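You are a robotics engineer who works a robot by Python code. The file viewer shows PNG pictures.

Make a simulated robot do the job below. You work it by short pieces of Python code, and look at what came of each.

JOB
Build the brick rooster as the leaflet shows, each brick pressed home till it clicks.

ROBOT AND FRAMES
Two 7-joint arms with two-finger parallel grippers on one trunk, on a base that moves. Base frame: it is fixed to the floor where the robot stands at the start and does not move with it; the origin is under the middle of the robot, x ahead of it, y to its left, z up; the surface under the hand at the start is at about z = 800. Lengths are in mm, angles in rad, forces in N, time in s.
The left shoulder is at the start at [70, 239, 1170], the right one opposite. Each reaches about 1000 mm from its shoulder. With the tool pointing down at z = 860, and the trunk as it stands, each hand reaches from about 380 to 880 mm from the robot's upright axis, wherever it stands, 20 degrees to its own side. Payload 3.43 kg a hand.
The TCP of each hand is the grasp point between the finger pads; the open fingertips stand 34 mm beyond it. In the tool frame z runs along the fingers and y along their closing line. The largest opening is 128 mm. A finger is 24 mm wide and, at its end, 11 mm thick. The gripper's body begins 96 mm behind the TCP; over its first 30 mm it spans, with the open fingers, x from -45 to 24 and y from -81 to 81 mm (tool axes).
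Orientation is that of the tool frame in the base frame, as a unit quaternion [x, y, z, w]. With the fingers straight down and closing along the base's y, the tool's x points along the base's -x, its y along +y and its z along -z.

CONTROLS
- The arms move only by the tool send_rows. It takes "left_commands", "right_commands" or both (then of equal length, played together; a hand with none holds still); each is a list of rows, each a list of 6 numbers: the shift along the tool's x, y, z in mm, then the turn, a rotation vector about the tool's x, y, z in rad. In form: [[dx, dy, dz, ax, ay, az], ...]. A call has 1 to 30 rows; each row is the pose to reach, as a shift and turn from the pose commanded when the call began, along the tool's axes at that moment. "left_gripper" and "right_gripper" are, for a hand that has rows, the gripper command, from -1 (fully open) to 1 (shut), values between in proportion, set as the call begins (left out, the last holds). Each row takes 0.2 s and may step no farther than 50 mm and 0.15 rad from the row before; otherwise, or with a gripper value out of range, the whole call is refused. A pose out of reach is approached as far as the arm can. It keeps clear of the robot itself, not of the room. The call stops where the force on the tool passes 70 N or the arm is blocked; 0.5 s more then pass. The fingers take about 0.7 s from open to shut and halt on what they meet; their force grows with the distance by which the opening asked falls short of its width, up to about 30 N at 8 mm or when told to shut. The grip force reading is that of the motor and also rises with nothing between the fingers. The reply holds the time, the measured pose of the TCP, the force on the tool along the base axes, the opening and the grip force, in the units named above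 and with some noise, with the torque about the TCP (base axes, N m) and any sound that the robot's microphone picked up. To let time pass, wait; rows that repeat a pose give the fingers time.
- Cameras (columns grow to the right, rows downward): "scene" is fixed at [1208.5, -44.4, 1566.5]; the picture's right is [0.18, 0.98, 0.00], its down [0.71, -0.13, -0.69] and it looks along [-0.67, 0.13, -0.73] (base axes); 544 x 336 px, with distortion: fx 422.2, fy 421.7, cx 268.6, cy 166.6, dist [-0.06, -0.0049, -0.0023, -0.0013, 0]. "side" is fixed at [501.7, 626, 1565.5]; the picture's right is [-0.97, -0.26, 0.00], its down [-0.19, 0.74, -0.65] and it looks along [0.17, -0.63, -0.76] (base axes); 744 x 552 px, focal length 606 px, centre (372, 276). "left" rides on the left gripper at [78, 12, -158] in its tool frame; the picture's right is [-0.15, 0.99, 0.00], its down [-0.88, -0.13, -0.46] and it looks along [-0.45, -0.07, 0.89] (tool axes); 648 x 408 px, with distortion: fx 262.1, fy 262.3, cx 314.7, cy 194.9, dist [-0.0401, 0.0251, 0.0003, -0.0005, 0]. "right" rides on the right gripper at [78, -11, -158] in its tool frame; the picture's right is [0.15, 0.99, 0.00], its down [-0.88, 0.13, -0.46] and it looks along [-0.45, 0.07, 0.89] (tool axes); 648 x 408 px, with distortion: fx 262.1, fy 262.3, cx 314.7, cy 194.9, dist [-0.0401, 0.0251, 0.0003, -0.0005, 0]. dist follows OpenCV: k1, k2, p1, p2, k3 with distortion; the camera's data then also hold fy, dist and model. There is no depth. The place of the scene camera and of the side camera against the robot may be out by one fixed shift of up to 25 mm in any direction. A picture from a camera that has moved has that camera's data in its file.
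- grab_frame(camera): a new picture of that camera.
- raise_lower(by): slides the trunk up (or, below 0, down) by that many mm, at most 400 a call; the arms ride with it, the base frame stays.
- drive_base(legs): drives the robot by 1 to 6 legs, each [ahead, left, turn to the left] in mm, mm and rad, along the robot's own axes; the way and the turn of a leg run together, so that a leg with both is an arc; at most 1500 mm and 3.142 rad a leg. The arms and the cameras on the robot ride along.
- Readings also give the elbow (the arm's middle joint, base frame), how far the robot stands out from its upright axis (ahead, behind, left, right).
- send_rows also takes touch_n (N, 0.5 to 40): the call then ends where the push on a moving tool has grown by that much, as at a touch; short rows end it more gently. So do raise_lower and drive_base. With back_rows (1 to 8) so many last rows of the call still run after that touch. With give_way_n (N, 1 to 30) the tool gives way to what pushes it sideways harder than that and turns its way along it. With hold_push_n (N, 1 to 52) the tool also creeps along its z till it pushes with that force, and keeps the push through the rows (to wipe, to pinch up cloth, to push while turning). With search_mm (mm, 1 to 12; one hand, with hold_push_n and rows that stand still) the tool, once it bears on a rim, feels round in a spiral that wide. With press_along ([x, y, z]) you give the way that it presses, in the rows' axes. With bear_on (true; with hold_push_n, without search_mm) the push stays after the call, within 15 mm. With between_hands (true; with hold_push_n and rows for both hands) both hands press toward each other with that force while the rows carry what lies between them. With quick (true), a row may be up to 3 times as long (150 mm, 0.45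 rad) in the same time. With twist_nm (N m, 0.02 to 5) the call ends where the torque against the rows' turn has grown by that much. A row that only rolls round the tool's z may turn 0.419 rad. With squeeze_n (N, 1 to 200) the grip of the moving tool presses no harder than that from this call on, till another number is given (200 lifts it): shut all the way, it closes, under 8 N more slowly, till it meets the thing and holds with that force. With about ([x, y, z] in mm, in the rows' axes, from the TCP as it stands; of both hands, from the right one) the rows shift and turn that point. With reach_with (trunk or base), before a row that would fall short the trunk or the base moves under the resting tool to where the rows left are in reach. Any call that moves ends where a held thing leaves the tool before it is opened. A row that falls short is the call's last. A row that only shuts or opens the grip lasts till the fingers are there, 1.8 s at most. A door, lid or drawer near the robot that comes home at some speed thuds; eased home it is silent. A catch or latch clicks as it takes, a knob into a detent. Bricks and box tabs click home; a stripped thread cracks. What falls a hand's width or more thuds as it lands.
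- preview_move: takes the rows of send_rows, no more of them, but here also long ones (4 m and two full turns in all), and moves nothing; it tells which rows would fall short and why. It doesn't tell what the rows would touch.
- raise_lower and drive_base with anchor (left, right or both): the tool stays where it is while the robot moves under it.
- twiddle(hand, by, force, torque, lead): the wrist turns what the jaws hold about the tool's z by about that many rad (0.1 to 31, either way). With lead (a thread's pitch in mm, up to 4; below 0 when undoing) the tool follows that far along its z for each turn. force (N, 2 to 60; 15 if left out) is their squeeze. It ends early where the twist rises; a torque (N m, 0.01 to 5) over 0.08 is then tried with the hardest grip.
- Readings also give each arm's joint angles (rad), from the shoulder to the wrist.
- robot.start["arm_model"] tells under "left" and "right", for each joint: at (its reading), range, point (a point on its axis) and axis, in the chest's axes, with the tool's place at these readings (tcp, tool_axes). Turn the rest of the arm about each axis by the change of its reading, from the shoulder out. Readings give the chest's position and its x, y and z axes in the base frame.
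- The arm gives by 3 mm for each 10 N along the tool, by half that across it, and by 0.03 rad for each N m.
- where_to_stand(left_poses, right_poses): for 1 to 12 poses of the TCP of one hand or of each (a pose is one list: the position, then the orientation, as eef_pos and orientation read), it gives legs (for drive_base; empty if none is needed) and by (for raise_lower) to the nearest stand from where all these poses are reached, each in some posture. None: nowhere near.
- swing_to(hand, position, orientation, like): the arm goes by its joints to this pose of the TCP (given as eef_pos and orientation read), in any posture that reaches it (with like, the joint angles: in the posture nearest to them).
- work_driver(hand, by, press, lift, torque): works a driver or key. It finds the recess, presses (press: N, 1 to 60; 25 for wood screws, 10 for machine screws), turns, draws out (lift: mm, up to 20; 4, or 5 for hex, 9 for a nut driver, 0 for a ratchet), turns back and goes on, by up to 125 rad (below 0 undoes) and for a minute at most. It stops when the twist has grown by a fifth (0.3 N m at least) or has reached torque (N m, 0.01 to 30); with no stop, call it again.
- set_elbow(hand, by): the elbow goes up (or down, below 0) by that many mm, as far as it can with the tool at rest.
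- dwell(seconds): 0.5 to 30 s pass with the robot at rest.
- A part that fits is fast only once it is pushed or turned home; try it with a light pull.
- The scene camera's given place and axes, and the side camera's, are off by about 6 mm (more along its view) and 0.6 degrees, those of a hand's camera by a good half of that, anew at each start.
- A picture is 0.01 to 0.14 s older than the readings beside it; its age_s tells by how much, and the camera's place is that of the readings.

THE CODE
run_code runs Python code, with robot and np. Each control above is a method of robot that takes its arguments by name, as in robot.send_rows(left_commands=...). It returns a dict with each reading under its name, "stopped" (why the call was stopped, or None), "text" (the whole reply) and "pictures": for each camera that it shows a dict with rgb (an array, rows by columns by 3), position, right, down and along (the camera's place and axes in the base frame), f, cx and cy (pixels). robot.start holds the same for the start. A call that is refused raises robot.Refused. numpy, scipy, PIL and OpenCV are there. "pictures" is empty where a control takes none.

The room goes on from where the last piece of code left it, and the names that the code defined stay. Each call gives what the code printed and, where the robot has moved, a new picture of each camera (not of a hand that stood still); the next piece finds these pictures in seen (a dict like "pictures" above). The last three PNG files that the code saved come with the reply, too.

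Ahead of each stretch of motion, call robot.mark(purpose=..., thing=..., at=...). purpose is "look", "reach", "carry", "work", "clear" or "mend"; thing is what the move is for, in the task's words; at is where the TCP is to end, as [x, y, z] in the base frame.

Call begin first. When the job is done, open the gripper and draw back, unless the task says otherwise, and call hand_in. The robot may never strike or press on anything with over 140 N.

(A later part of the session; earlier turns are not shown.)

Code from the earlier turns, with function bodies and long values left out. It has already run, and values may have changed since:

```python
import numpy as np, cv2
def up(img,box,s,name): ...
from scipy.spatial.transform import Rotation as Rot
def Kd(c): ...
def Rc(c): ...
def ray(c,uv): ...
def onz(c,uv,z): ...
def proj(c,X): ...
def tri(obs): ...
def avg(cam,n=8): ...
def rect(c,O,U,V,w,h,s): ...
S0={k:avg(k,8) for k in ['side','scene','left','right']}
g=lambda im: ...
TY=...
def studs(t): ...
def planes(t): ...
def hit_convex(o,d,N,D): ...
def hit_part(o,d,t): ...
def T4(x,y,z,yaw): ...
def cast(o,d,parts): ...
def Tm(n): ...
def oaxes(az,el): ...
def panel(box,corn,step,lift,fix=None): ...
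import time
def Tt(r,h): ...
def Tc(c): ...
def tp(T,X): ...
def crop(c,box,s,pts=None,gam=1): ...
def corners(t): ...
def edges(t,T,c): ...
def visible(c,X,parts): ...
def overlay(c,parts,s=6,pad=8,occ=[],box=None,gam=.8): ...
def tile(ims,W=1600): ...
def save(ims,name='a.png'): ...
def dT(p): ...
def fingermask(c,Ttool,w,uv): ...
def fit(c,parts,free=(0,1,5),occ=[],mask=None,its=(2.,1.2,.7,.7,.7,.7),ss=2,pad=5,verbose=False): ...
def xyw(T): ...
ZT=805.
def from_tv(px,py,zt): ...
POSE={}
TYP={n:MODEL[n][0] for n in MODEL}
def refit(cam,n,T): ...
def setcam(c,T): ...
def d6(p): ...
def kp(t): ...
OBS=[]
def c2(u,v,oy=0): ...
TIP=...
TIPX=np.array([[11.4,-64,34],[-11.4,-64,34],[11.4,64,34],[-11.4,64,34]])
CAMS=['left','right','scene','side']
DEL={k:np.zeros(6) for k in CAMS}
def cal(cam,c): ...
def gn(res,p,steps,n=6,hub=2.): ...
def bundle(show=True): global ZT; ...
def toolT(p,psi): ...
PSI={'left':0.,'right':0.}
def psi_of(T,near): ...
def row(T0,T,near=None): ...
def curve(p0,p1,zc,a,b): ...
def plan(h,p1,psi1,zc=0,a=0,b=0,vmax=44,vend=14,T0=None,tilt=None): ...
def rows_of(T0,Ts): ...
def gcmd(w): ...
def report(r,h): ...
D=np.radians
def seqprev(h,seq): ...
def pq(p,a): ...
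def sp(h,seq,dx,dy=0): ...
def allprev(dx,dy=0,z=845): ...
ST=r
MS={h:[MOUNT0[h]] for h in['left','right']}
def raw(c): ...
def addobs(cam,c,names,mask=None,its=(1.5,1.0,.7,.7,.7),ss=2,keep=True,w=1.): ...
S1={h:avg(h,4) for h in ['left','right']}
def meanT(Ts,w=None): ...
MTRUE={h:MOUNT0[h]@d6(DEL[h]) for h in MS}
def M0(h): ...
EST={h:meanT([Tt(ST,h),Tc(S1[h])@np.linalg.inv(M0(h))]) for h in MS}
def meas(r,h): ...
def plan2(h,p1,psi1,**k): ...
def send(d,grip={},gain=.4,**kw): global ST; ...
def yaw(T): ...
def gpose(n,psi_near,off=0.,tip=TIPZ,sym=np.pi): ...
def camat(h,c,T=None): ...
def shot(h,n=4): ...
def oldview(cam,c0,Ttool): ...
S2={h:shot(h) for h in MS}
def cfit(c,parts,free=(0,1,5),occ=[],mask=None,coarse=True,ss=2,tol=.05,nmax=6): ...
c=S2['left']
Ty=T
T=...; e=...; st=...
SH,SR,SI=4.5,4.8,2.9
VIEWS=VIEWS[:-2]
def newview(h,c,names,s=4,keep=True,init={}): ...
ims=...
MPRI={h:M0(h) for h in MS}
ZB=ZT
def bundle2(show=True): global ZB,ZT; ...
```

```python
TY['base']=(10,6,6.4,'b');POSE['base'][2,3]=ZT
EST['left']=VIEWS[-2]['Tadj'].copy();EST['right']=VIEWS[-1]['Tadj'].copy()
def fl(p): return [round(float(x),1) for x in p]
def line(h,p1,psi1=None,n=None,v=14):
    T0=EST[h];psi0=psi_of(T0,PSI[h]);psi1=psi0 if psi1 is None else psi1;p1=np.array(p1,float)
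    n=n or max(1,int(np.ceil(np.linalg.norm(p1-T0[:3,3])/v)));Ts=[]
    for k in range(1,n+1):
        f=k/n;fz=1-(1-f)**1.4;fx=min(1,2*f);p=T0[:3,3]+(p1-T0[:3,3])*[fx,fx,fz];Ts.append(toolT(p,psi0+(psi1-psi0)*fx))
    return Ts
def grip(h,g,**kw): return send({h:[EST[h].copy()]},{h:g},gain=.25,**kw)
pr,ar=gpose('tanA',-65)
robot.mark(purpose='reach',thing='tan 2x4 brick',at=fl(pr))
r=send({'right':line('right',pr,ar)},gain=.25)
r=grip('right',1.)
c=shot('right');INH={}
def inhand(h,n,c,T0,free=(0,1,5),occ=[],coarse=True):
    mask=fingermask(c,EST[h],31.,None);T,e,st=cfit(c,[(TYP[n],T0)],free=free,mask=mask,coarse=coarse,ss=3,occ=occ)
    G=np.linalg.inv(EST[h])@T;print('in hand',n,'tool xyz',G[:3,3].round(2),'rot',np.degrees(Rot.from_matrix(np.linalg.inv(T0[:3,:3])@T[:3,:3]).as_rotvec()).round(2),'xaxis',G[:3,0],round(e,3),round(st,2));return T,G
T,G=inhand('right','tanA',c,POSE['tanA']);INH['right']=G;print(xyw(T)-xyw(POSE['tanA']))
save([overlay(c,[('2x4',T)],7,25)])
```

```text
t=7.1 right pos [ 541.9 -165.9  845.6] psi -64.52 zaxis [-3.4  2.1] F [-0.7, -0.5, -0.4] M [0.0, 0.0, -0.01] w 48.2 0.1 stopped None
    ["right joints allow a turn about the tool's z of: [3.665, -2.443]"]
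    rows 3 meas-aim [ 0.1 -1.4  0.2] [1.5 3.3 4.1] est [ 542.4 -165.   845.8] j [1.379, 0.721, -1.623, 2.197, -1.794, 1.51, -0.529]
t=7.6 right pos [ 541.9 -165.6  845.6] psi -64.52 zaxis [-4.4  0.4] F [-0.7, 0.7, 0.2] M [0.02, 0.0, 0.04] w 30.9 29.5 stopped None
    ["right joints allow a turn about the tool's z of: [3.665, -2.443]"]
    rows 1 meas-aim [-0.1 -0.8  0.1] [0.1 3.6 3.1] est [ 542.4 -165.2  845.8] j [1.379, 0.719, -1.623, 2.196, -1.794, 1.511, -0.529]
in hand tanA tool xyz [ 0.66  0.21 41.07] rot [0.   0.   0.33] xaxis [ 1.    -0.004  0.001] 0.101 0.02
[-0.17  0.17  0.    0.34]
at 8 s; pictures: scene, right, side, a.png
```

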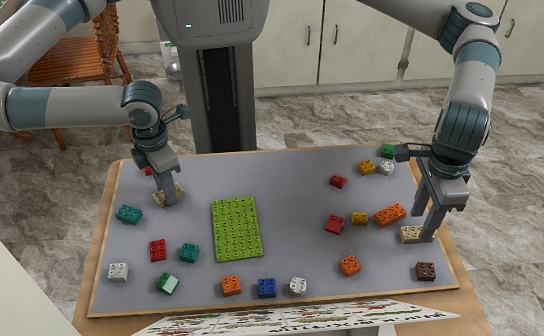

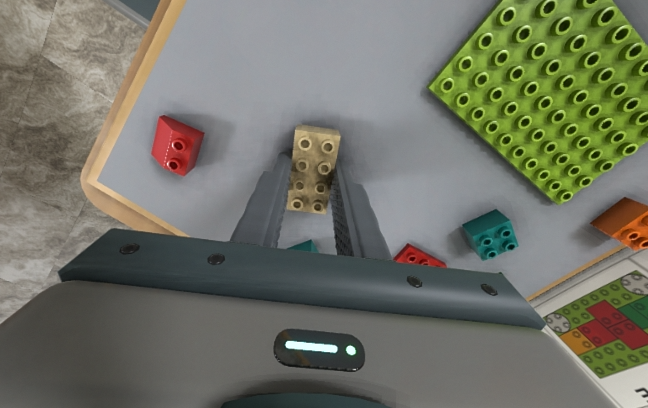

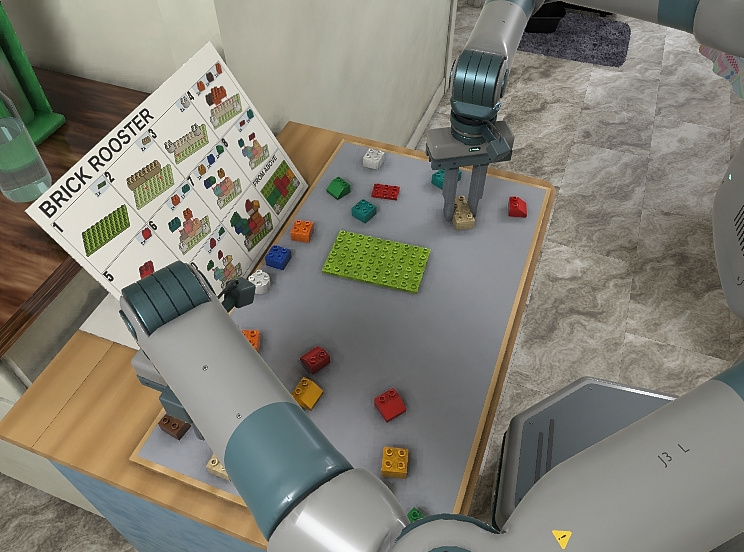

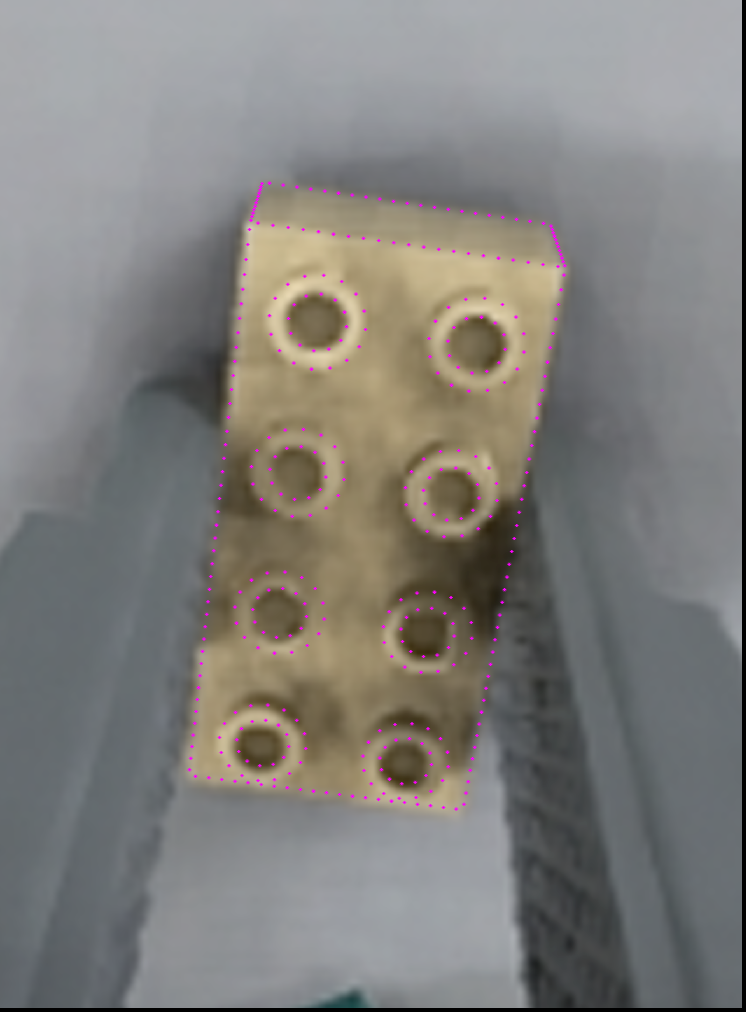

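```python
PLACED=[]
def target(n): return POSE['base']@Tm(n)
def place_tool(h,n,G,psi_near,base=None):
    """tool pose that sets the held brick (pose G in the tool) on its studs"""
    Tb=(POSE['base'] if base is None else base)@Tm(n);k=TY[TYP[n]];sym=2*np.pi if k[3]=='s' else (np.pi/2 if k[0]==k[1] else np.pi)
    best=None
    for i in range(int(round(2*np.pi/sym))):
        T=Tb@T4(0,0,0,i*sym)@np.linalg.inv(G);ps=psi_of(T,psi_near)
        if best is None or abs(ps-psi_near)<abs(best[1]-psi_near): best=(T,ps,Tb@T4(0,0,0,i*sym))
    T,ps,Tb=best;U=toolT([0,0,0],ps);p=Tb[:3,3]-U[:3,:3]@G[:3,3];return p,ps
def carry(h,n,psi_deg,clear,hover=11.,thing=None):
    p,ps=place_tool(h,n,INH[h],D(psi_deg));robot.mark(purpose='carry',thing=thing or n,at=fl(p))
    Ts=plan2(h,p+[0,0,hover],ps,zc=clear+INH[h][2,3],a=14,b=8,vend=12);return send({h:Ts},gain=.25)
def assembly(base=None):
    B=POSE['base'] if base is None else base;return [('base',B)]+[(TYP[m],B@Tm(m)) for m in PLACED]
def align(h,n,free_h=(0,1,5),free_b=(0,1,2,5),s=5):
    c=shot(h);Th=EST[h]@INH[h];mask=fingermask(c,EST[h],31.,None)
    B,e,st=cfit(c,assembly(),free=free_b,occ=[(TYP[n],Th)],mask=mask,coarse=False,nmax=3);print('plate',xyw(B)-xyw(POSE['base']),round(e,3),round(st,2))
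    T,G=inhand(h,n,c,Th,free=free_h,occ=assembly(B),coarse=False);print('   slip',(G-INH[h])[:3,3].round(2))
    p,ps=place_tool(h,n,G,PSI[h],B);print('to go',(p-EST[h][:3,3]).round(2),'turn %.2f'%np.degrees(ps-PSI[h]))
    save([overlay(c,assembly(B)+[(TYP[n],T)],s,4)]);return c,B,G,p,ps
r=carry('right','tanA',-2,ZT+42,thing='tan 2x4 brick')
c,B,G,p,ps=align('right','tanA')
```

```text
t=10.4 right pos [625.6 -23.6 862.4] psi -1.95 zaxis [ 4.  -2.1] F [0.2, -0.2, -1.4] M [-0.02, 0.0, 0.03] w 30.9 30.0 stopped None
    ["right joints allow a turn about the tool's z of: [4.712, -1.222]"]
    rows 11 meas-aim [-0.6 -0.3 -1.3] [-1.4 -3.6 -0.2] est [626.3 -22.8 862.9] j [1.45, 0.344, -1.63, 1.803, -1.71, 1.499, -1.644]
plate [-0.3   0.56  2.29 -0.03] 0.137 0.08
in hand tanA tool xyz [ 0.23  0.07 41.07] rot [0.   0.   0.07] xaxis [ 1.    -0.005  0.001] 0.17 0.0
   slip [-0.43 -0.13 -0.  ]
to go [-0.58  0.81 -8.38] turn -0.10
at 10 s; pictures: scene, right, side, a.png
```

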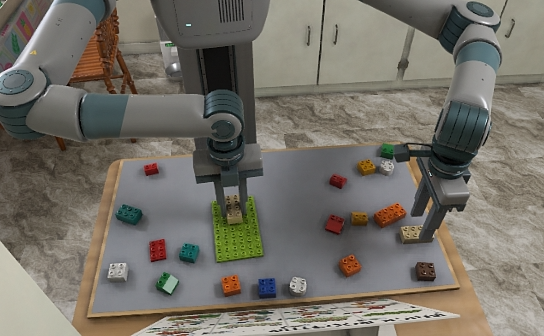

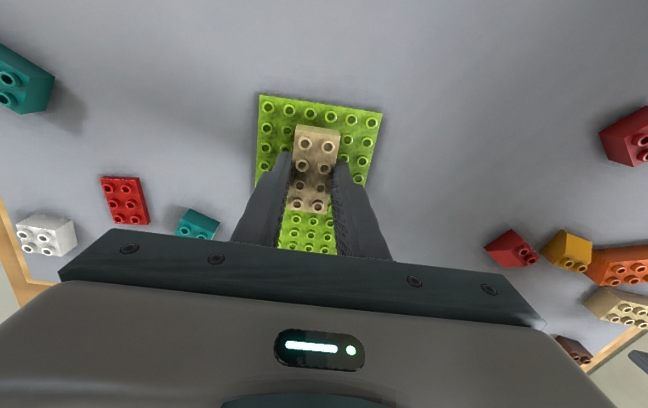

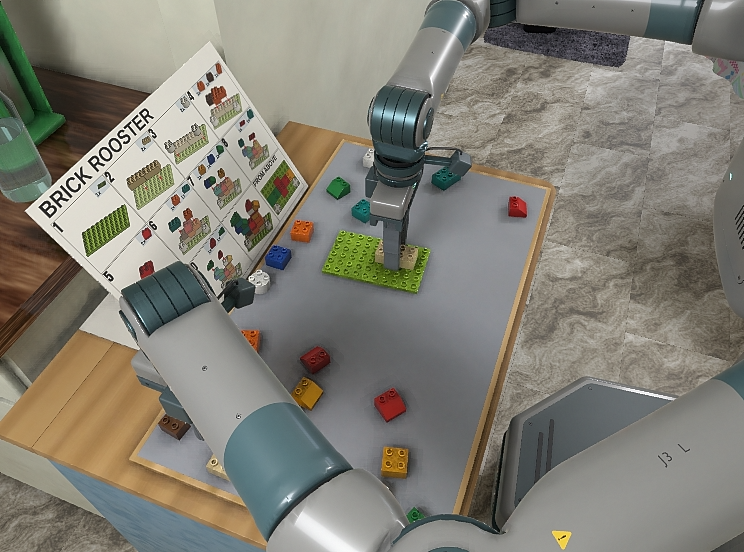

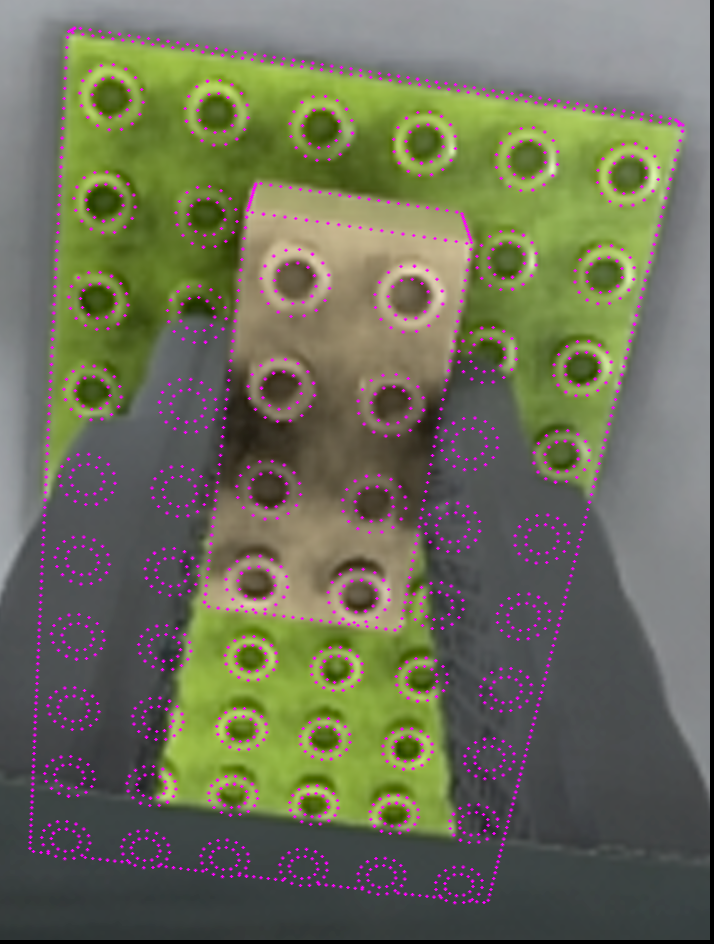

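```python
def fingermask(c,Ttool,w,uv=None):
    m=np.zeros(c['rgb'].shape[:2],np.uint8)
    for sg in(-1,1):
        X=[[x,sg*(w/2+y),35.] for x in(-13,13) for y in(-.5,12.5)]+[[x,sg*(w/2+y),0] for x in(-14,14) for y in(-.5,24)]+[[x,sg*(w/2+y),-75] for x in(-17,17) for y in(-.5,28)]
        cv2.fillConvexPoly(m,cv2.convexHull(proj(c,tp(Ttool,X)).round().astype(np.int32)),1)
    poly={'right':[(55,275),(108,225),(470,262),(547,300),(648,340),(648,408),(0,408),(0,315)],'left':[(48,340),(103,280),(525,232),(595,285),(648,310),(648,408),(0,408),(0,385)]}
    h='right' if (np.linalg.inv(Ttool)@Tc(c))[1,3]<0 else 'left';cv2.fillPoly(m,[np.array(poly[h],np.int32)],1)
    return m
def fit(c,parts,free=(0,1,5),occ=[],mask=None,its=(2.,1.2,.7,.7,.7,.7),ss=2,pad=5,verbose=False):
    T0=parts[0][1].copy();rel=[(t,np.linalg.inv(T0)@T) for t,T in parts]
    uv=np.vstack([proj(c,tp(T,corners(t))) for t,T in parts]);Hh,Ww=c['rgb'].shape[:2]
    x0,y0=np.maximum(np.floor(uv.min(0)-pad),0).astype(int);x1,y1=np.minimum(np.ceil(uv.max(0)+pad),[Ww,Hh]).astype(int)
    w,h=x1-x0,y1-y0
    jj,ii=np.meshgrid(x0+(np.arange(w*ss)+.5)/ss-.5,y0+(np.arange(h*ss)+.5)/ss-.5)
    d=ray(c,np.c_[jj.ravel(),ii.ravel()]);o=np.array(c['position'],float)
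    img=(c['rgb'][y0:y1,x0:x1].astype(np.float32)/255+.04)**.6
    ok=np.ones(w*h,bool) if mask is None else (mask[y0:y1,x0:x1].ravel()==0)
    npart=len(parts)+len(occ);BG=npart*20
    if occ: tO,nO,iO,cO=cast(o,d,occ)
    def labels(T):
        tb,nb,idx,cl=cast(o,d,[(t,T@R) for t,R in rel])
        if occ:
            b=tO<tb;nb[b]=nO[b];idx[b]=iO[b]+len(parts);cl[b]=cO[b]
        nl=nb@T0[:3,:3];az=np.round(np.arctan2(nl[:,1],nl[:,0])/(np.pi/4)).astype(int)%8
        f=np.where(cl==1,10,np.where(cl==3,11,np.where(cl==2,12+az,np.where(nl[:,2]>.97,8,np.where(nl[:,2]>.3,9,az)))))
        return np.where(idx<0,BG,idx*20+f).reshape(ii.shape)
    def down(a,sig):
        return cv2.GaussianBlur(cv2.resize(a,(w,h),interpolation=cv2.INTER_AREA),(0,0),sig)
    T=T0.copy();mmpx=np.linalg.norm(T0[:3,3]-o)/c['f'];okf=ok.astype(np.float32)
    for sig in its:
        L=labels(T);us=np.unique(L)
        if sig<=.7: I=img.reshape(-1,3)
        else:
            s2=np.sqrt(sig**2-.49);m2=okf.reshape(h,w)+1e-4;I=(cv2.GaussianBlur(img*m2[...,None],(0,0),s2)/cv2.GaussianBlur(m2,(0,0),s2)[...,None]).reshape(-1,3)
        A=np.stack([down((L==u).astype(np.float32),sig).ravel() for u in us],1)
        prt=np.unique(us//20);Pm=np.stack([A[:,us//20==q].sum(1) for q in prt],1)
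        W=okf.copy();gain=np.ones((w*h,1),np.float32);sg=max(3.5,3*sig)
        for k in range(4):
            Ag=A*gain;Aw=Ag*W[:,None];G=(Aw.T@Ag).astype(float)+.01*np.eye(A.shape[1]);C=np.linalg.solve(G,Aw.T@I+.01*I[ok].mean(0)).astype(np.float32);Mo=A@C
            num=(W*(Mo*I).sum(1)).astype(np.float32);den=(W*(Mo*Mo).sum(1)).astype(np.float32);gain=np.zeros(w*h,np.float32)
            for q in range(len(prt)):
                pm=Pm[:,q]**2;gain+=Pm[:,q]*((cv2.GaussianBlur((num*pm).reshape(h,w),(0,0),sg)+.01)/(cv2.GaussianBlur((den*pm).reshape(h,w),(0,0),sg)+.01)).ravel()
            gain=gain[:,None];R_=I-Mo*gain;e=np.linalg.norm(R_,axis=1);W=(okf/(1+(e/.08)**2)).astype(np.float32)
        lut=np.zeros((BG+1,3),np.float32);lut[:]=C.mean(0);lut[us]=C
        def syn(L): return down(lut[L],sig).reshape(-1,3)*gain
        J=[]
        for k in free:
            p=np.zeros(6);p[k]=.5*mmpx*(1 if k<3 else 1.2*30/np.linalg.norm(corners(parts[0][0])[0]))*(2 if k==2 else 1)
            j=(syn(labels(T@dT(p)))-syn(labels(T@dT(-p))))/(2*p[k]);j=j-Ag@np.linalg.solve(G,Aw.T@j);J.append(j)
        J=np.array(J);Hm=np.einsum('anc,bnc,n->ab',J,J,W);gv=np.einsum('anc,nc,n->a',J,R_,W)
        st=np.linalg.solve(Hm+1e-3*np.eye(len(free)),gv);st=np.clip(st*1.35,-2.5*mmpx*sig,2.5*mmpx*sig);p=np.zeros(6);p[list(free)]=st;T=T@dT(p)
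        if verbose: print(sig,st.round(2),np.sqrt((e[ok]**2).mean()).round(4))
    return T,float(np.sqrt((e[ok]**2).mean())),float(np.abs(st).max())
t0=time.time()
h='right';Tr_=Tt(ST,h);mT=meanT([Tr_,Tc(robot.grab_frame(camera=h)['pictures'][h])@np.linalg.inv(M0(h))])
EST[h][:3,:3]=meanT([EST[h],mT],[.25,.75])[:3,:3]
c,B,G,p,ps=align('right','tanA');print(time.time()-t0)
mask=fingermask(c,EST[h],31.)
T,e,st=cfit(c,assembly(B),free=(0,1,2,3,4,5),occ=[('2x4',EST[h]@G)],mask=mask,coarse=False,nmax=3);print(xyw(T)-xyw(POSE['base']),T[:3,2]*1000,e,st)
T,G2=inhand(h,'tanA',c,EST[h]@G,free=(0,1,2,4,5),occ=assembly(B),coarse=False)
ims=newview('right',c,['rplate','white','wingB','beak','teal3','wingF'],keep=False);save(ims,'b.png')
```

```text
plate [-0.55  0.39  3.23 -0.09] 0.072 0.01
in hand tanA tool xyz [ 0.55  0.13 41.07] rot [-0.    0.    0.07] xaxis [ 1.    -0.005  0.001] 0.086 0.01
   slip [-0.11 -0.08 -0.  ]
to go [-0.51  0.59 -7.44] turn -0.16
58.33395314216614
[-0.61  0.37  3.28 -0.09] [  2.637   0.942 999.996] 0.0692882165312767 0.02838199837296607
in hand tanA tool xyz [ 1.3  -0.   38.28] rot [-0.    0.67 -0.03] xaxis [ 1.    -0.005  0.013] 0.078 0.02
right rplate [ 1.4  -0.85  0.   -0.04] 0.05 0.02
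right white [ 1.77 -1.72  0.    0.32] 0.081 0.01
right wingB [ 1.98  2.48  0.   -0.03] 0.049 0.01
right beak [ 1.74  3.14  0.   -1.46] 0.132 0.01
right teal3 [ 0.51 -1.37  0.    0.24] 0.029 0.05
right wingF [0.96 2.62 0.   0.26] 0.047 0.04
at 10 s; pictures: a.png, b.png
```

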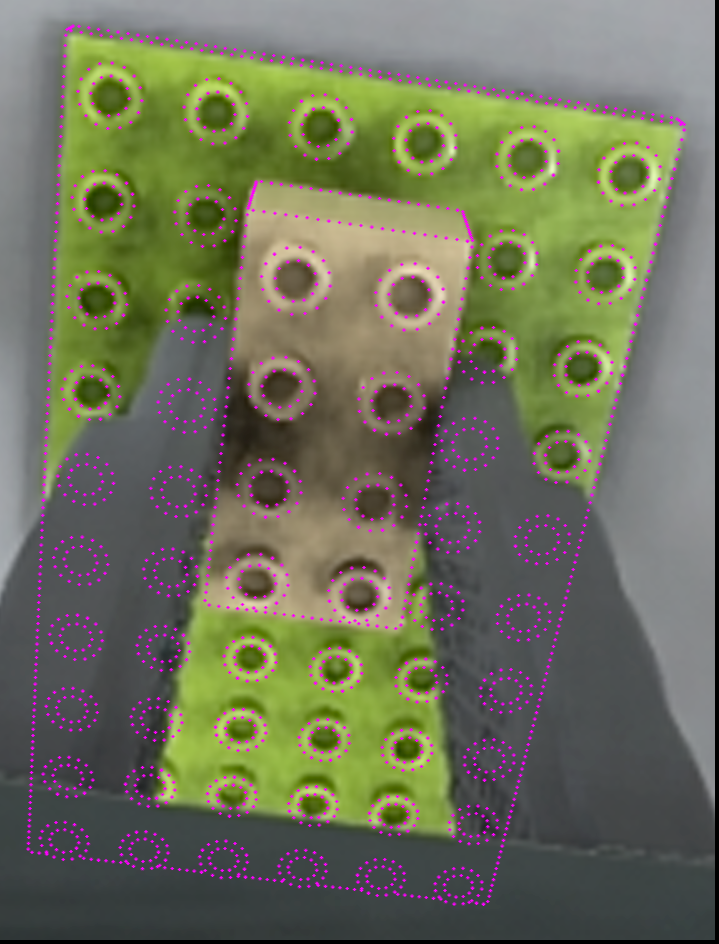

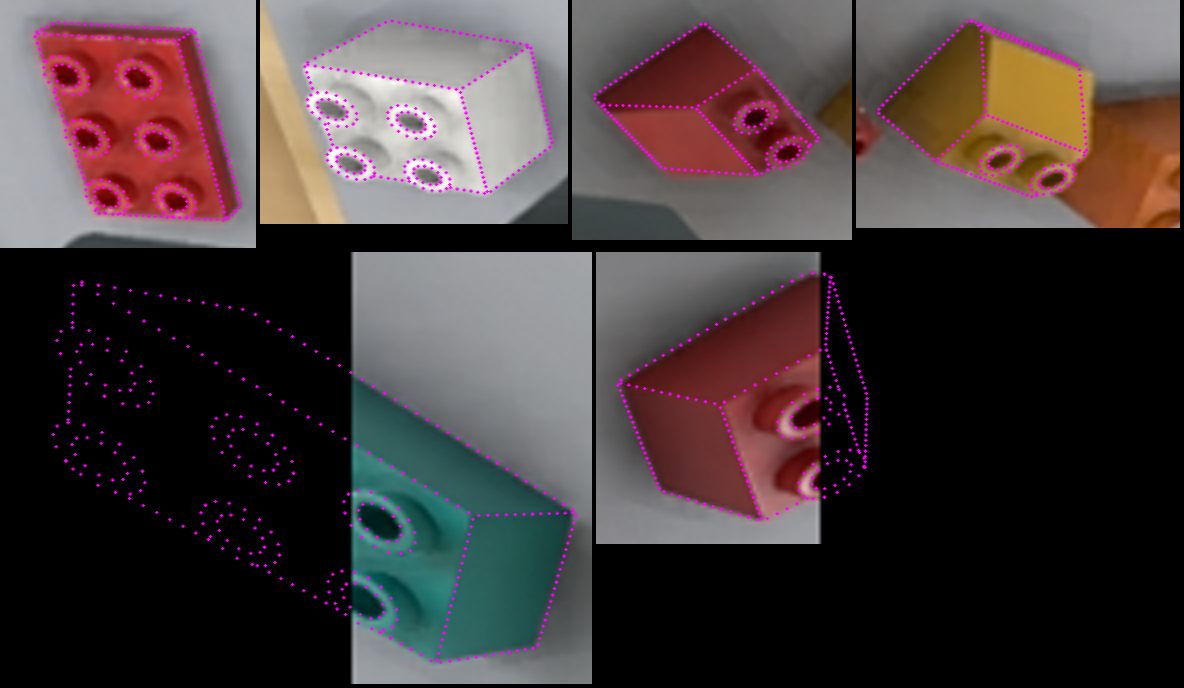

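```python
h='right'
robot.mark(purpose='work',thing='tan 2x4 brick',at=fl(EST[h][:3,3]+[.35,.55,-10]))
T=T4(.35,.55,-3.5,0)@EST[h];T[:3,:3]=toolT([0,0,0],PSI[h]-D(.15))[:3,:3]
r=send({h:[T]},gain=.25)
r=send({h:[EST[h].copy()]*2},hold_push_n=30,search_mm=2)
print(r['text'])
```

```text
t=10.9 right pos [627.2 -23.2 858.7] psi -1.95 zaxis [ 3.9 -4.1] F [0.0, 0.2, -0.2] M [0.05, 0.02, 0.0] w 30.9 30.1 stopped None
    ["right joints allow a turn about the tool's z of: [4.712, -1.222]"]
    rows 1 meas-aim [ 0.2 -0.7 -0.6] [-4.  -2.8  1.5] est [626.7 -22.4 859.2] j [1.447, 0.342, -1.634, 1.796, -1.714, 1.497, -1.648]
t=28.3 right pos [628.4 -22.3 854.5] psi -1.60 zaxis [0. 0.] F [0.3, 3.3, 7.1] M [-0.12, 0.02, 0.05] w 30.9 30.2 stopped None
    ["right joints allow a turn about the tool's z of: [4.712, -1.222]", 'the right tool went since the first touch: [1.7, -0.2, -0.7]']
    rows 2 meas-aim [ 1.5  0.2 -4.8] [0.7 0.7 6.8] est [628.2 -22.2 854.5] j [1.435, 0.344, -1.63, 1.787, -1.724, 1.494, -1.662]
clock: 28.3
left_eef_pos: [755.5, 349.0, 886.0]
left_orientation: [-0.661, 0.751, 0.0, 0.0]
left_ft_force: [0.2, -0.5, 0.1]
left_mean force: [0.0, -0.06, 0.01]
left_wrist_torque: [-0.01, 0.01, 0.02]
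left_grip_width: 47.8
left_gripper_force: 0.1
left_joint angles: [1.365, 0.792, -1.379, 1.447, -1.723, 1.593, -1.061]
left_elbow: [459.7, 524.2, 1121.9]
right_eef_pos: [628.4, -22.3, 854.5]
right_orientation: [0.014, 1.0, 0.0, 0.0]
right_ft_force: [0.3, 3.3, 7.1]
right_mean force: [-0.11, -0.14, 7.67]
right_wrist_torque: [-0.12, 0.02, 0.05]
right_grip_width: 30.9
right_gripper_force: 30.2
right_joint angles: [1.435, 0.344, -1.63, 1.787, -1.724, 1.494, -1.662]
right_elbow: [552.1, -353.9, 1126.5]
right joints allow a turn about the tool's z of: [4.712, -1.222]
the right tool went since the first touch: [1.7, -0.2, -0.7]
trunk travel left (down, up): [-659.0, 281.0]
robot x, y, heading: [72.6, 1.0, 0.001]
stands out: [750.0, 299.0, 603.0, 413.0]
chest position: [77.9, 0.9, 1180.3]
chest axes: [[1.0, -0.0015, -0.0041], [0.0015, 1.0, -0.0014], [0.0041, 0.0014, 1.0]]
at 28 s; pictures: scene, right, side
```

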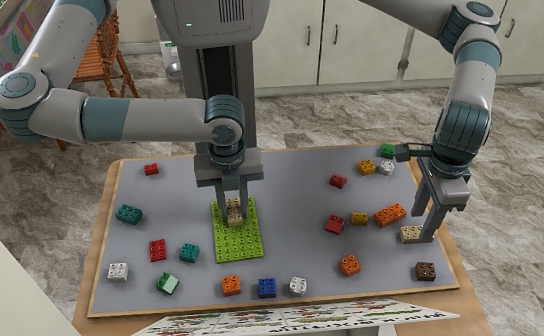

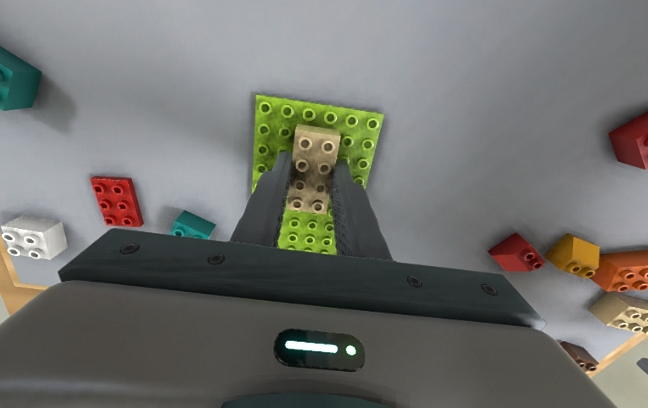

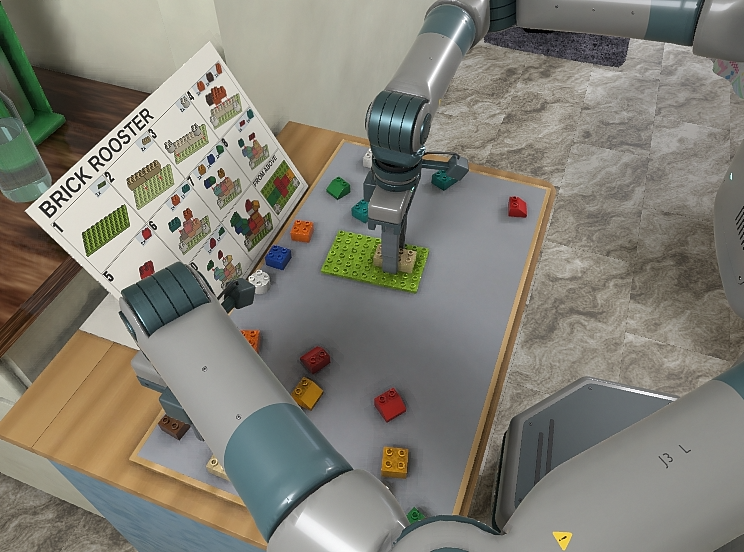

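```python
B0=POSE['base'].copy();POSE['base']=T4(1.7,0,0,0)@B0
c,B,G,p,ps=align('right','tanA')
print(xyw(B)-xyw(B0))
sc=setcam(avg('scene',4),Tc(S0['scene'])@MTRUE['scene']);sd=setcam(avg('side',4),Tc(S0['side'])@MTRUE['side'])
Th=EST[h]@G
ims=[]
for cc in (sc,sd):
    uv=proj(cc,B0[:3,3])[0];box=(uv[0]-60,uv[1]-45,uv[0]+60,uv[1]+45);ims.append(crop(cc,box,6))
save(ims,'b.png')
```

```text
plate [-0.92  0.28  2.42  0.15] 0.072 0.02
in hand tanA tool xyz [ 0.58  0.13 41.07] rot [-0.   -0.    0.03] xaxis [ 1.    -0.004  0.001] 0.086 0.02
   slip [-0.08 -0.08  0.  ]
to go [-1.09 -0.2   0.18] turn -0.14
[0.78 0.28 2.42 0.15]
at 28 s; pictures: a.png, b.png
```

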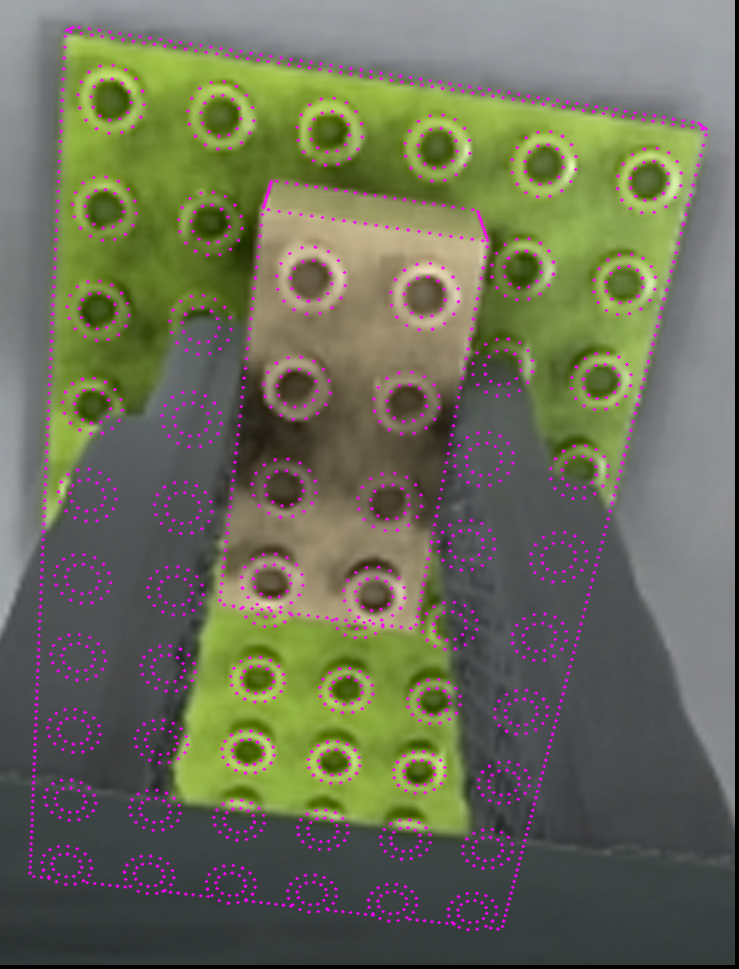

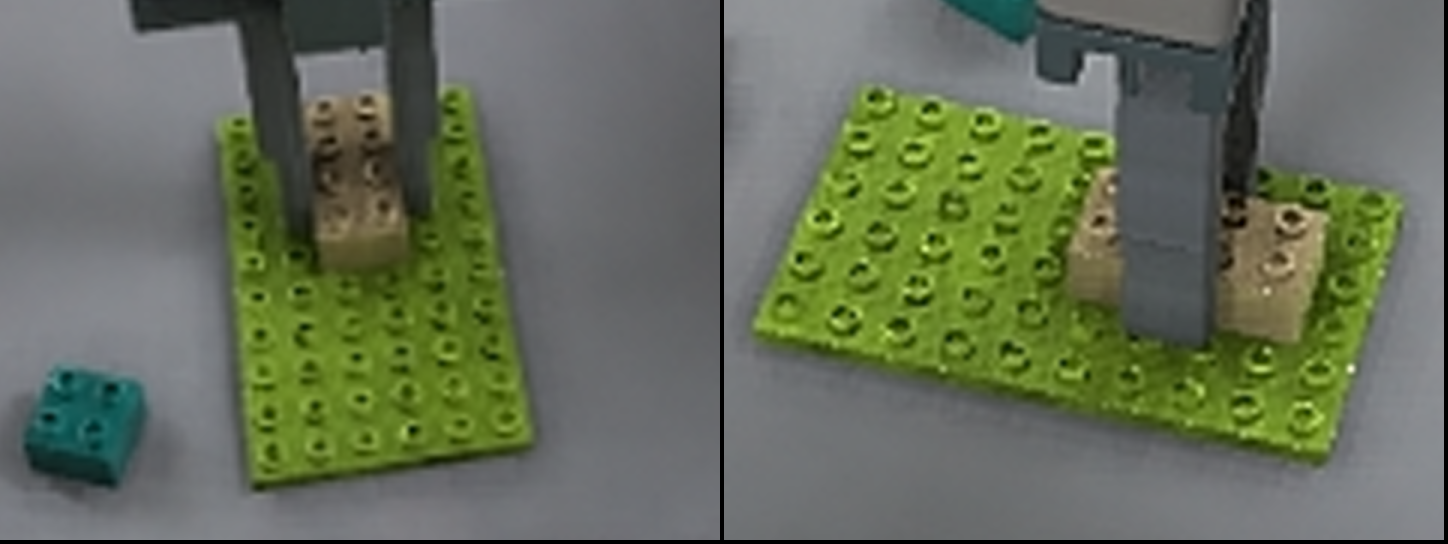

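```python
r=send({h:[EST[h].copy()]*4},hold_push_n=26)
print(r.get('right_mean force'),[k for k in r.keys() if not k.startswith(('left_','right_'))])
```

```text
t=29.3 right pos [628.4 -22.4 854.5] psi -1.60 zaxis [0. 0.] F [-0.4, 1.6, 26.2] M [-0.13, 0.16, 0.23] w 30.9 30.0 stopped None
    ["right joints allow a turn about the tool's z of: [4.887, -1.222]"]
    rows 4 meas-aim [ 0.  -0.1 -0. ] [ 0.1 -0.2 -0.5] est [628.2 -22.3 854.4] j [1.431, 0.342, -1.628, 1.782, -1.724, 1.494, -1.665]
[0.98, 2.14, 19.14] ['stopped', 'text', 'clock', "right joints allow a turn about the tool's z of", 'trunk travel left (down, up)', 'robot x, y, heading', 'stands out', 'chest position', 'chest axes', 'pictures']
at 29 s; pictures: scene, side
```

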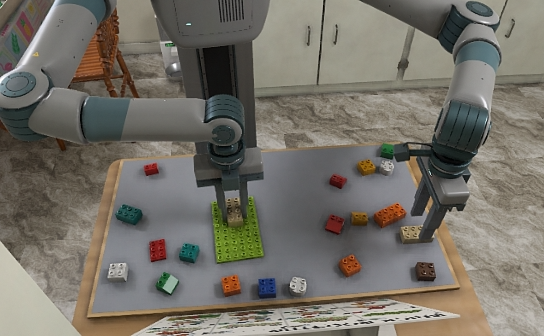

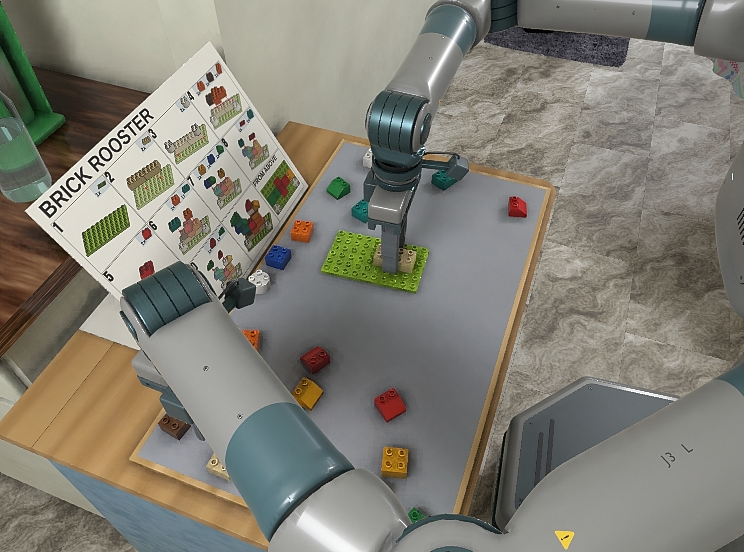

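```python
c_prev=c
c=shot('right',6)
sc=setcam(avg('scene',8),Tc(S0['scene'])@MTRUE['scene']);sd=setcam(avg('side',8),Tc(S0['side'])@MTRUE['side'])
def fingerpts(T,w,zt=34):
    X=[]
    for sg in(-1,1):
        for x in np.linspace(-12,12,9):
            for y in(0,11): X.append([x,sg*(w/2+y),zt])
        for y in np.linspace(0,11,5):
            for x in(-12,12): X.append([x,sg*(w/2+y),zt])
    return tp(T,X)
ims=[]
for cc in (sc,sd):
    uv=proj(cc,EST[h][:3,3]-[0,0,34])[0];box=(uv[0]-32,uv[1]-28,uv[0]+32,uv[1]+26);ims.append(crop(cc,box,12,None,.8))
    X=tp(EST[h]@G,edges('2x4',None,cc)[0][:260]);ims.append(crop(cc,box,12,proj(cc,np.vstack([fingerpts(EST[h],31),X])),.8))
save(ims,'b.png')
box=(265,115,365,195);save([crop(c_prev,box,8,None,.7),crop(c,box,8,proj(c,fingerpts(EST[h],31)),.7)])
mask=fingermask(c,EST[h],31.)
T,e,st=cfit(c,assembly(B),free=(0,1,2,5),occ=[('2x4',EST[h]@G)],mask=mask,coarse=False,nmax=2);print(xyw(T)-xyw(B),e,st,EST[h][:3,3])
```

```text
[ 0.02 -0.09  0.   -0.02] 0.06809210777282715 0.023629272041197785 [628.25  -22.286 854.433]
at 29 s; pictures: b.png, a.png
```

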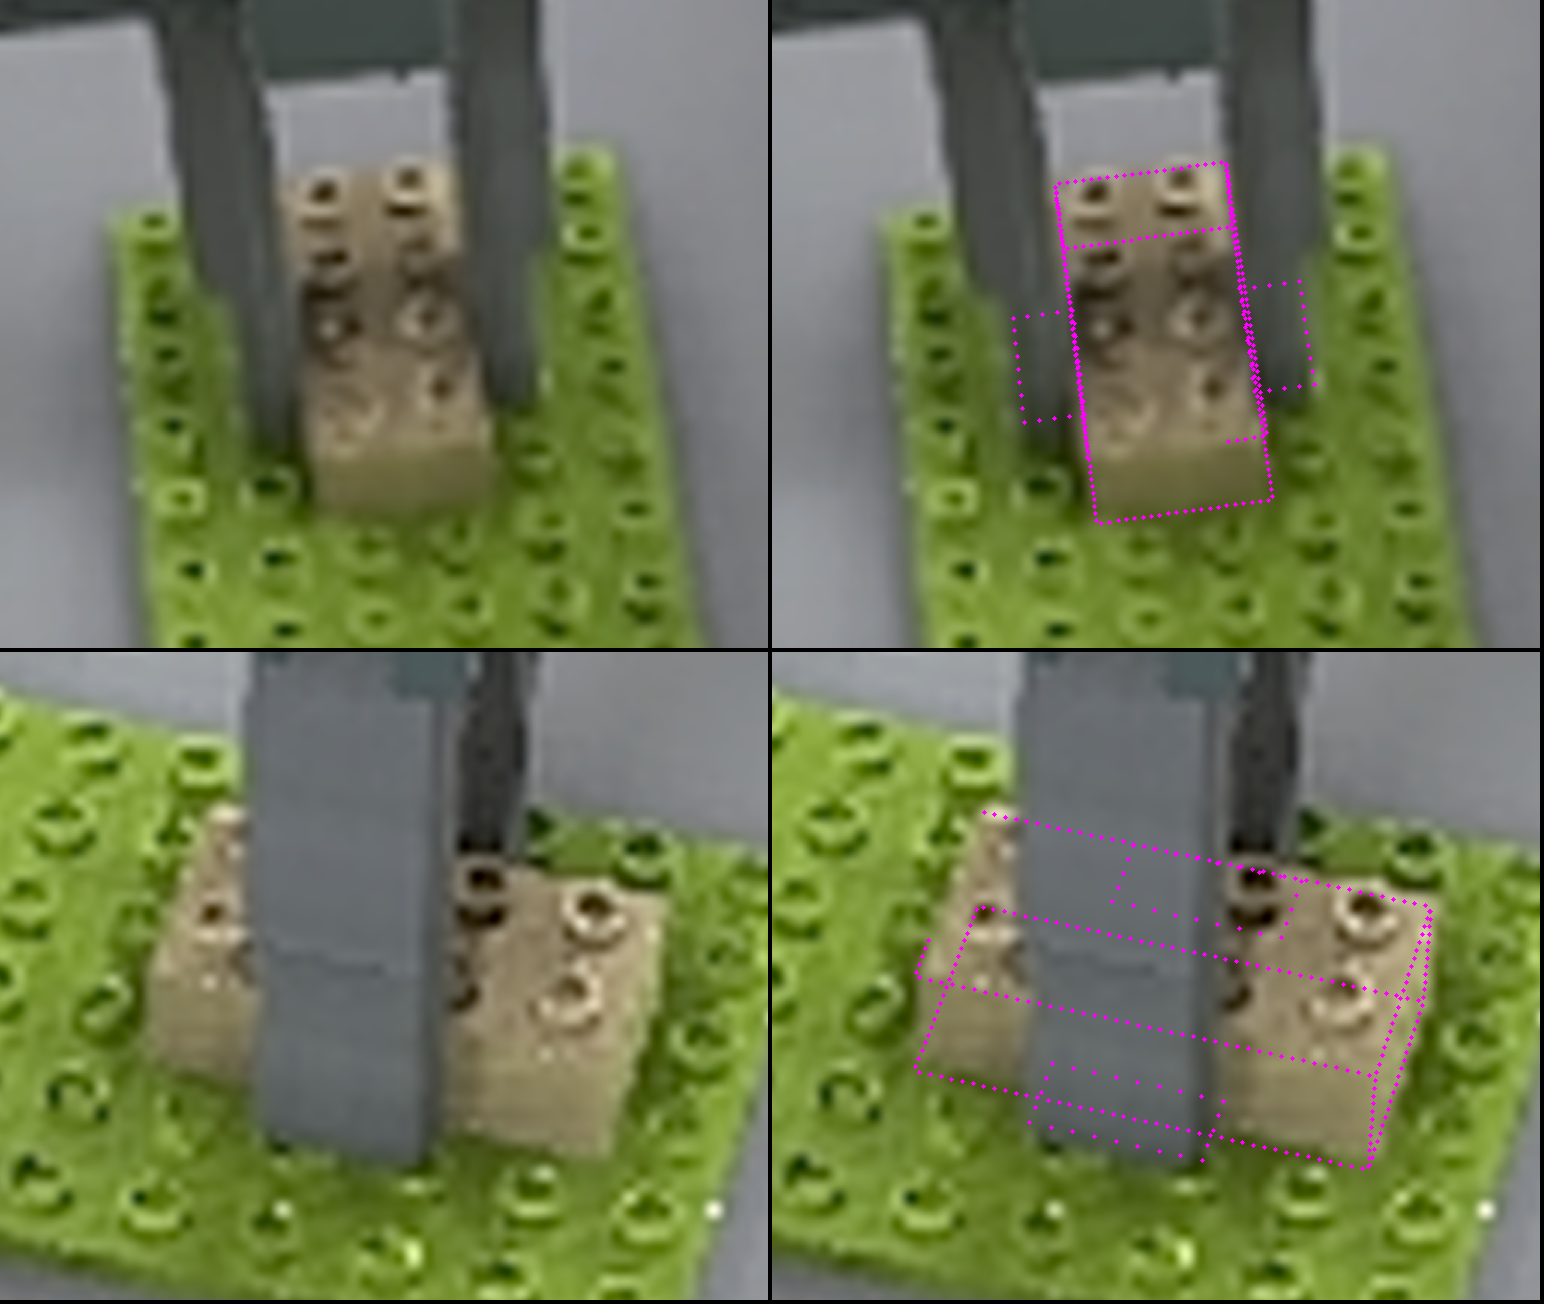

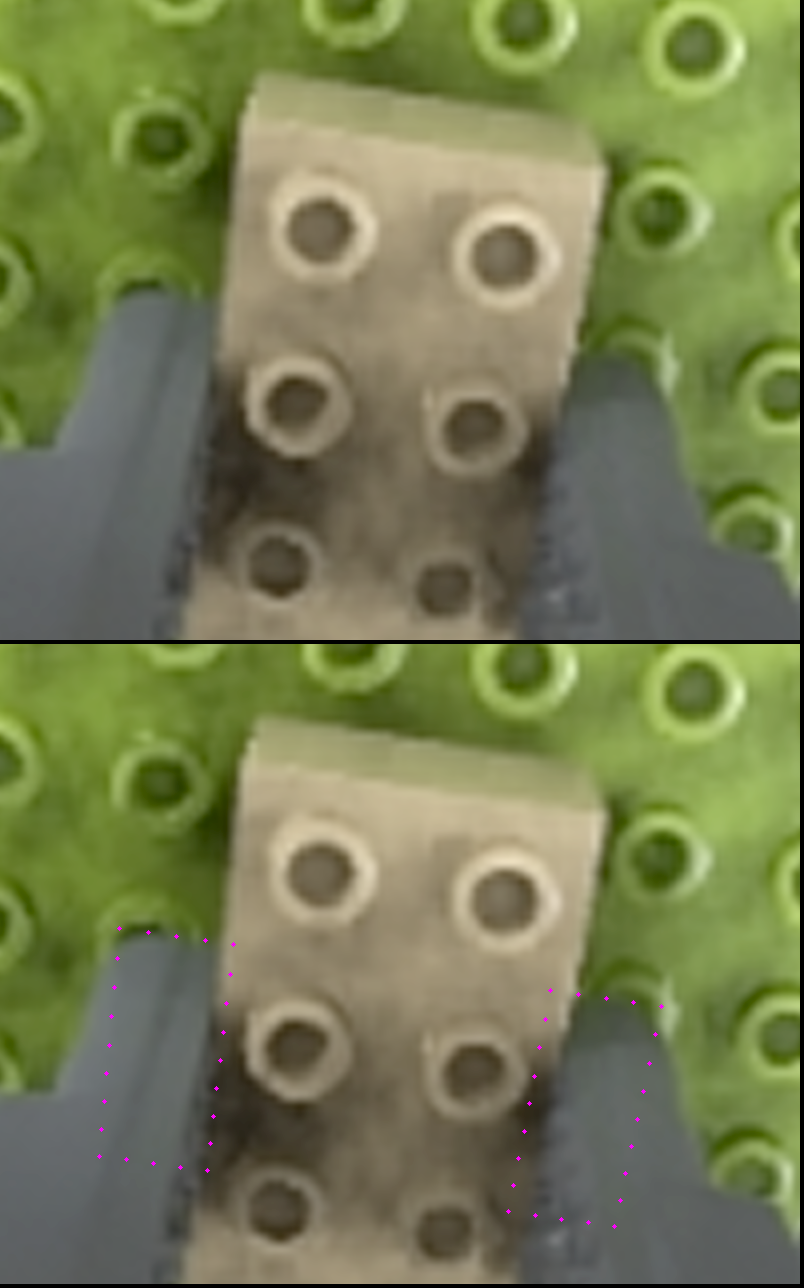

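```python
Tb0=B.copy();Tb0[2,3]=ZT;Tb0[0,3]+=.85
ims=[]
for nm,cc in (('side',sd),('scene',sc)):
    m=np.zeros(cc['rgb'].shape[:2],np.uint8)
    for sg in(-1,1):
        if nm=='side' and sg<0: X=[[x,sg*(15+y),zz] for x in(-14,14) for y in(0,22) for zz in(-8,-90)]
        else: X=[[x,sg*(15.5+y),39] for x in(-14,14) for y in(-1,13)]+[[x,sg*(15.5+y),zz] for x in(-15,15) for y in(-1,24) for zz in(5,-90)]
        cv2.fillConvexPoly(m,cv2.convexHull(proj(cc,tp(EST[h],X)).round().astype(np.int32)),1)
    Tk=T4(0,0,2,0)@Tb0@Tm('tanA')
    Tp,e,st=cfit(cc,[('base',Tb0)],occ=[('2x4',Tk)],mask=m,coarse=False,ss=3);print(nm,'plate',xyw(Tp)-xyw(Tb0),e,st)
    Tk0=Tp@Tm('tanA');Tk,e,st=cfit(cc,[('2x4',T4(0,0,2,0)@Tk0)],free=(0,2) if nm=='side' else (1,2),occ=[('base',Tp)],mask=m,coarse=False,ss=4);print(nm,'brick',(np.linalg.inv(Tk0)@Tk)[:3,3],e,st)
    ims.append(overlay(cc,[('2x4',Tk),('base',Tp)],7,2))
    if nm=='side':
        zs=np.arange(16,-6,-1.)
        for yy in (26.5,):
            prof=[]
            for zz in zs:
                uv=proj(cc,tp(Tk0,[[x,yy,zz] for x in np.linspace(-8,8,9)])).astype(np.float32)
                prof.append(cv2.remap(cc['rgb'],uv[None,:,0],uv[None,:,1],cv2.INTER_LINEAR)[0].mean(0))
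            for zz,pv in zip(zs,prof): print(zz,pv.round(),round(pv[1]-pv[2]))
save(ims)
```

```text
side plate [ 0.22 -0.65  0.    0.1 ] 0.09846756607294083 0.10335411758292905
side brick [-0.552  0.     3.432] 0.13222099840641022 0.02686015789084694
16.0 [71. 76. 76.] 0
15.0 [70. 76. 76.] 0
14.0 [70. 75. 75.] 0
13.0 [69. 75. 75.] 0
12.0 [69. 74. 74.] 0
11.0 [67. 73. 71.] 2
10.0 [65. 71. 67.] 3
9.0 [62. 68. 62.] 6
8.0 [59. 67. 55.] 11
7.0 [58. 67. 49.] 18
6.0 [57. 68. 42.] 26
5.0 [58. 71. 36.] 36
4.0 [64. 79. 34.] 45
3.0 [71. 87. 34.] 53
2.0 [73. 92. 32.] 60
1.0 [69. 89. 25.] 64
0.0 [67. 87. 20.] 67
-1.0 [65. 86. 17.] 69
-2.0 [64. 85. 16.] 69
-3.0 [64. 84. 15.] 70
-4.0 [66. 87. 16.] 71
-5.0 [68. 89. 18.] 71
scene plate [ 0.41 -0.6   0.    0.07] 0.08394250273704529 0.06278931969617814
scene brick [-0.     0.561 -1.429] 0.11564166098833084 0.32848742569853684
at 29 s; pictures: a.png
```

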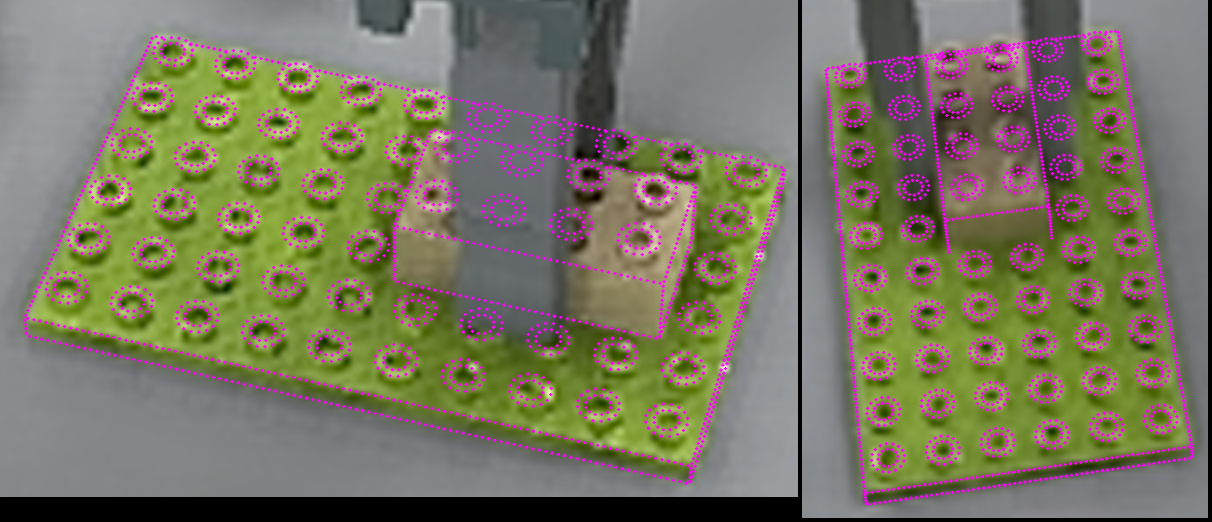

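```python
def grid(c,cx,cy,s=20,r=12):
    im=crop(c,(cx-r,cy-r,cx+r,cy+r),s,None,.7)
    for k in range(0,2*r,4):
        cv2.line(im,(k*s+s//2,0),(k*s+s//2,8),(255,0,0),1);cv2.line(im,(0,k*s+s//2),(8,k*s+s//2),(255,0,0),1)
    cv2.putText(im,f'{cx-r},{cy-r}',(10,28),0,.6,(255,255,0),1);return im
save([grid(S0['right'],226,148,16),grid(S2['right'],277,155,16),grid(S2['right'],348,165,16),grid(S0['right'],398,172,16),
      grid(S0['left'],227,172,16),grid(S2['left'],277,165,16),grid(S2['left'],350,154,16),grid(S0['left'],403,147,16)])
```

```text
at 29 s; pictures: a.png
```

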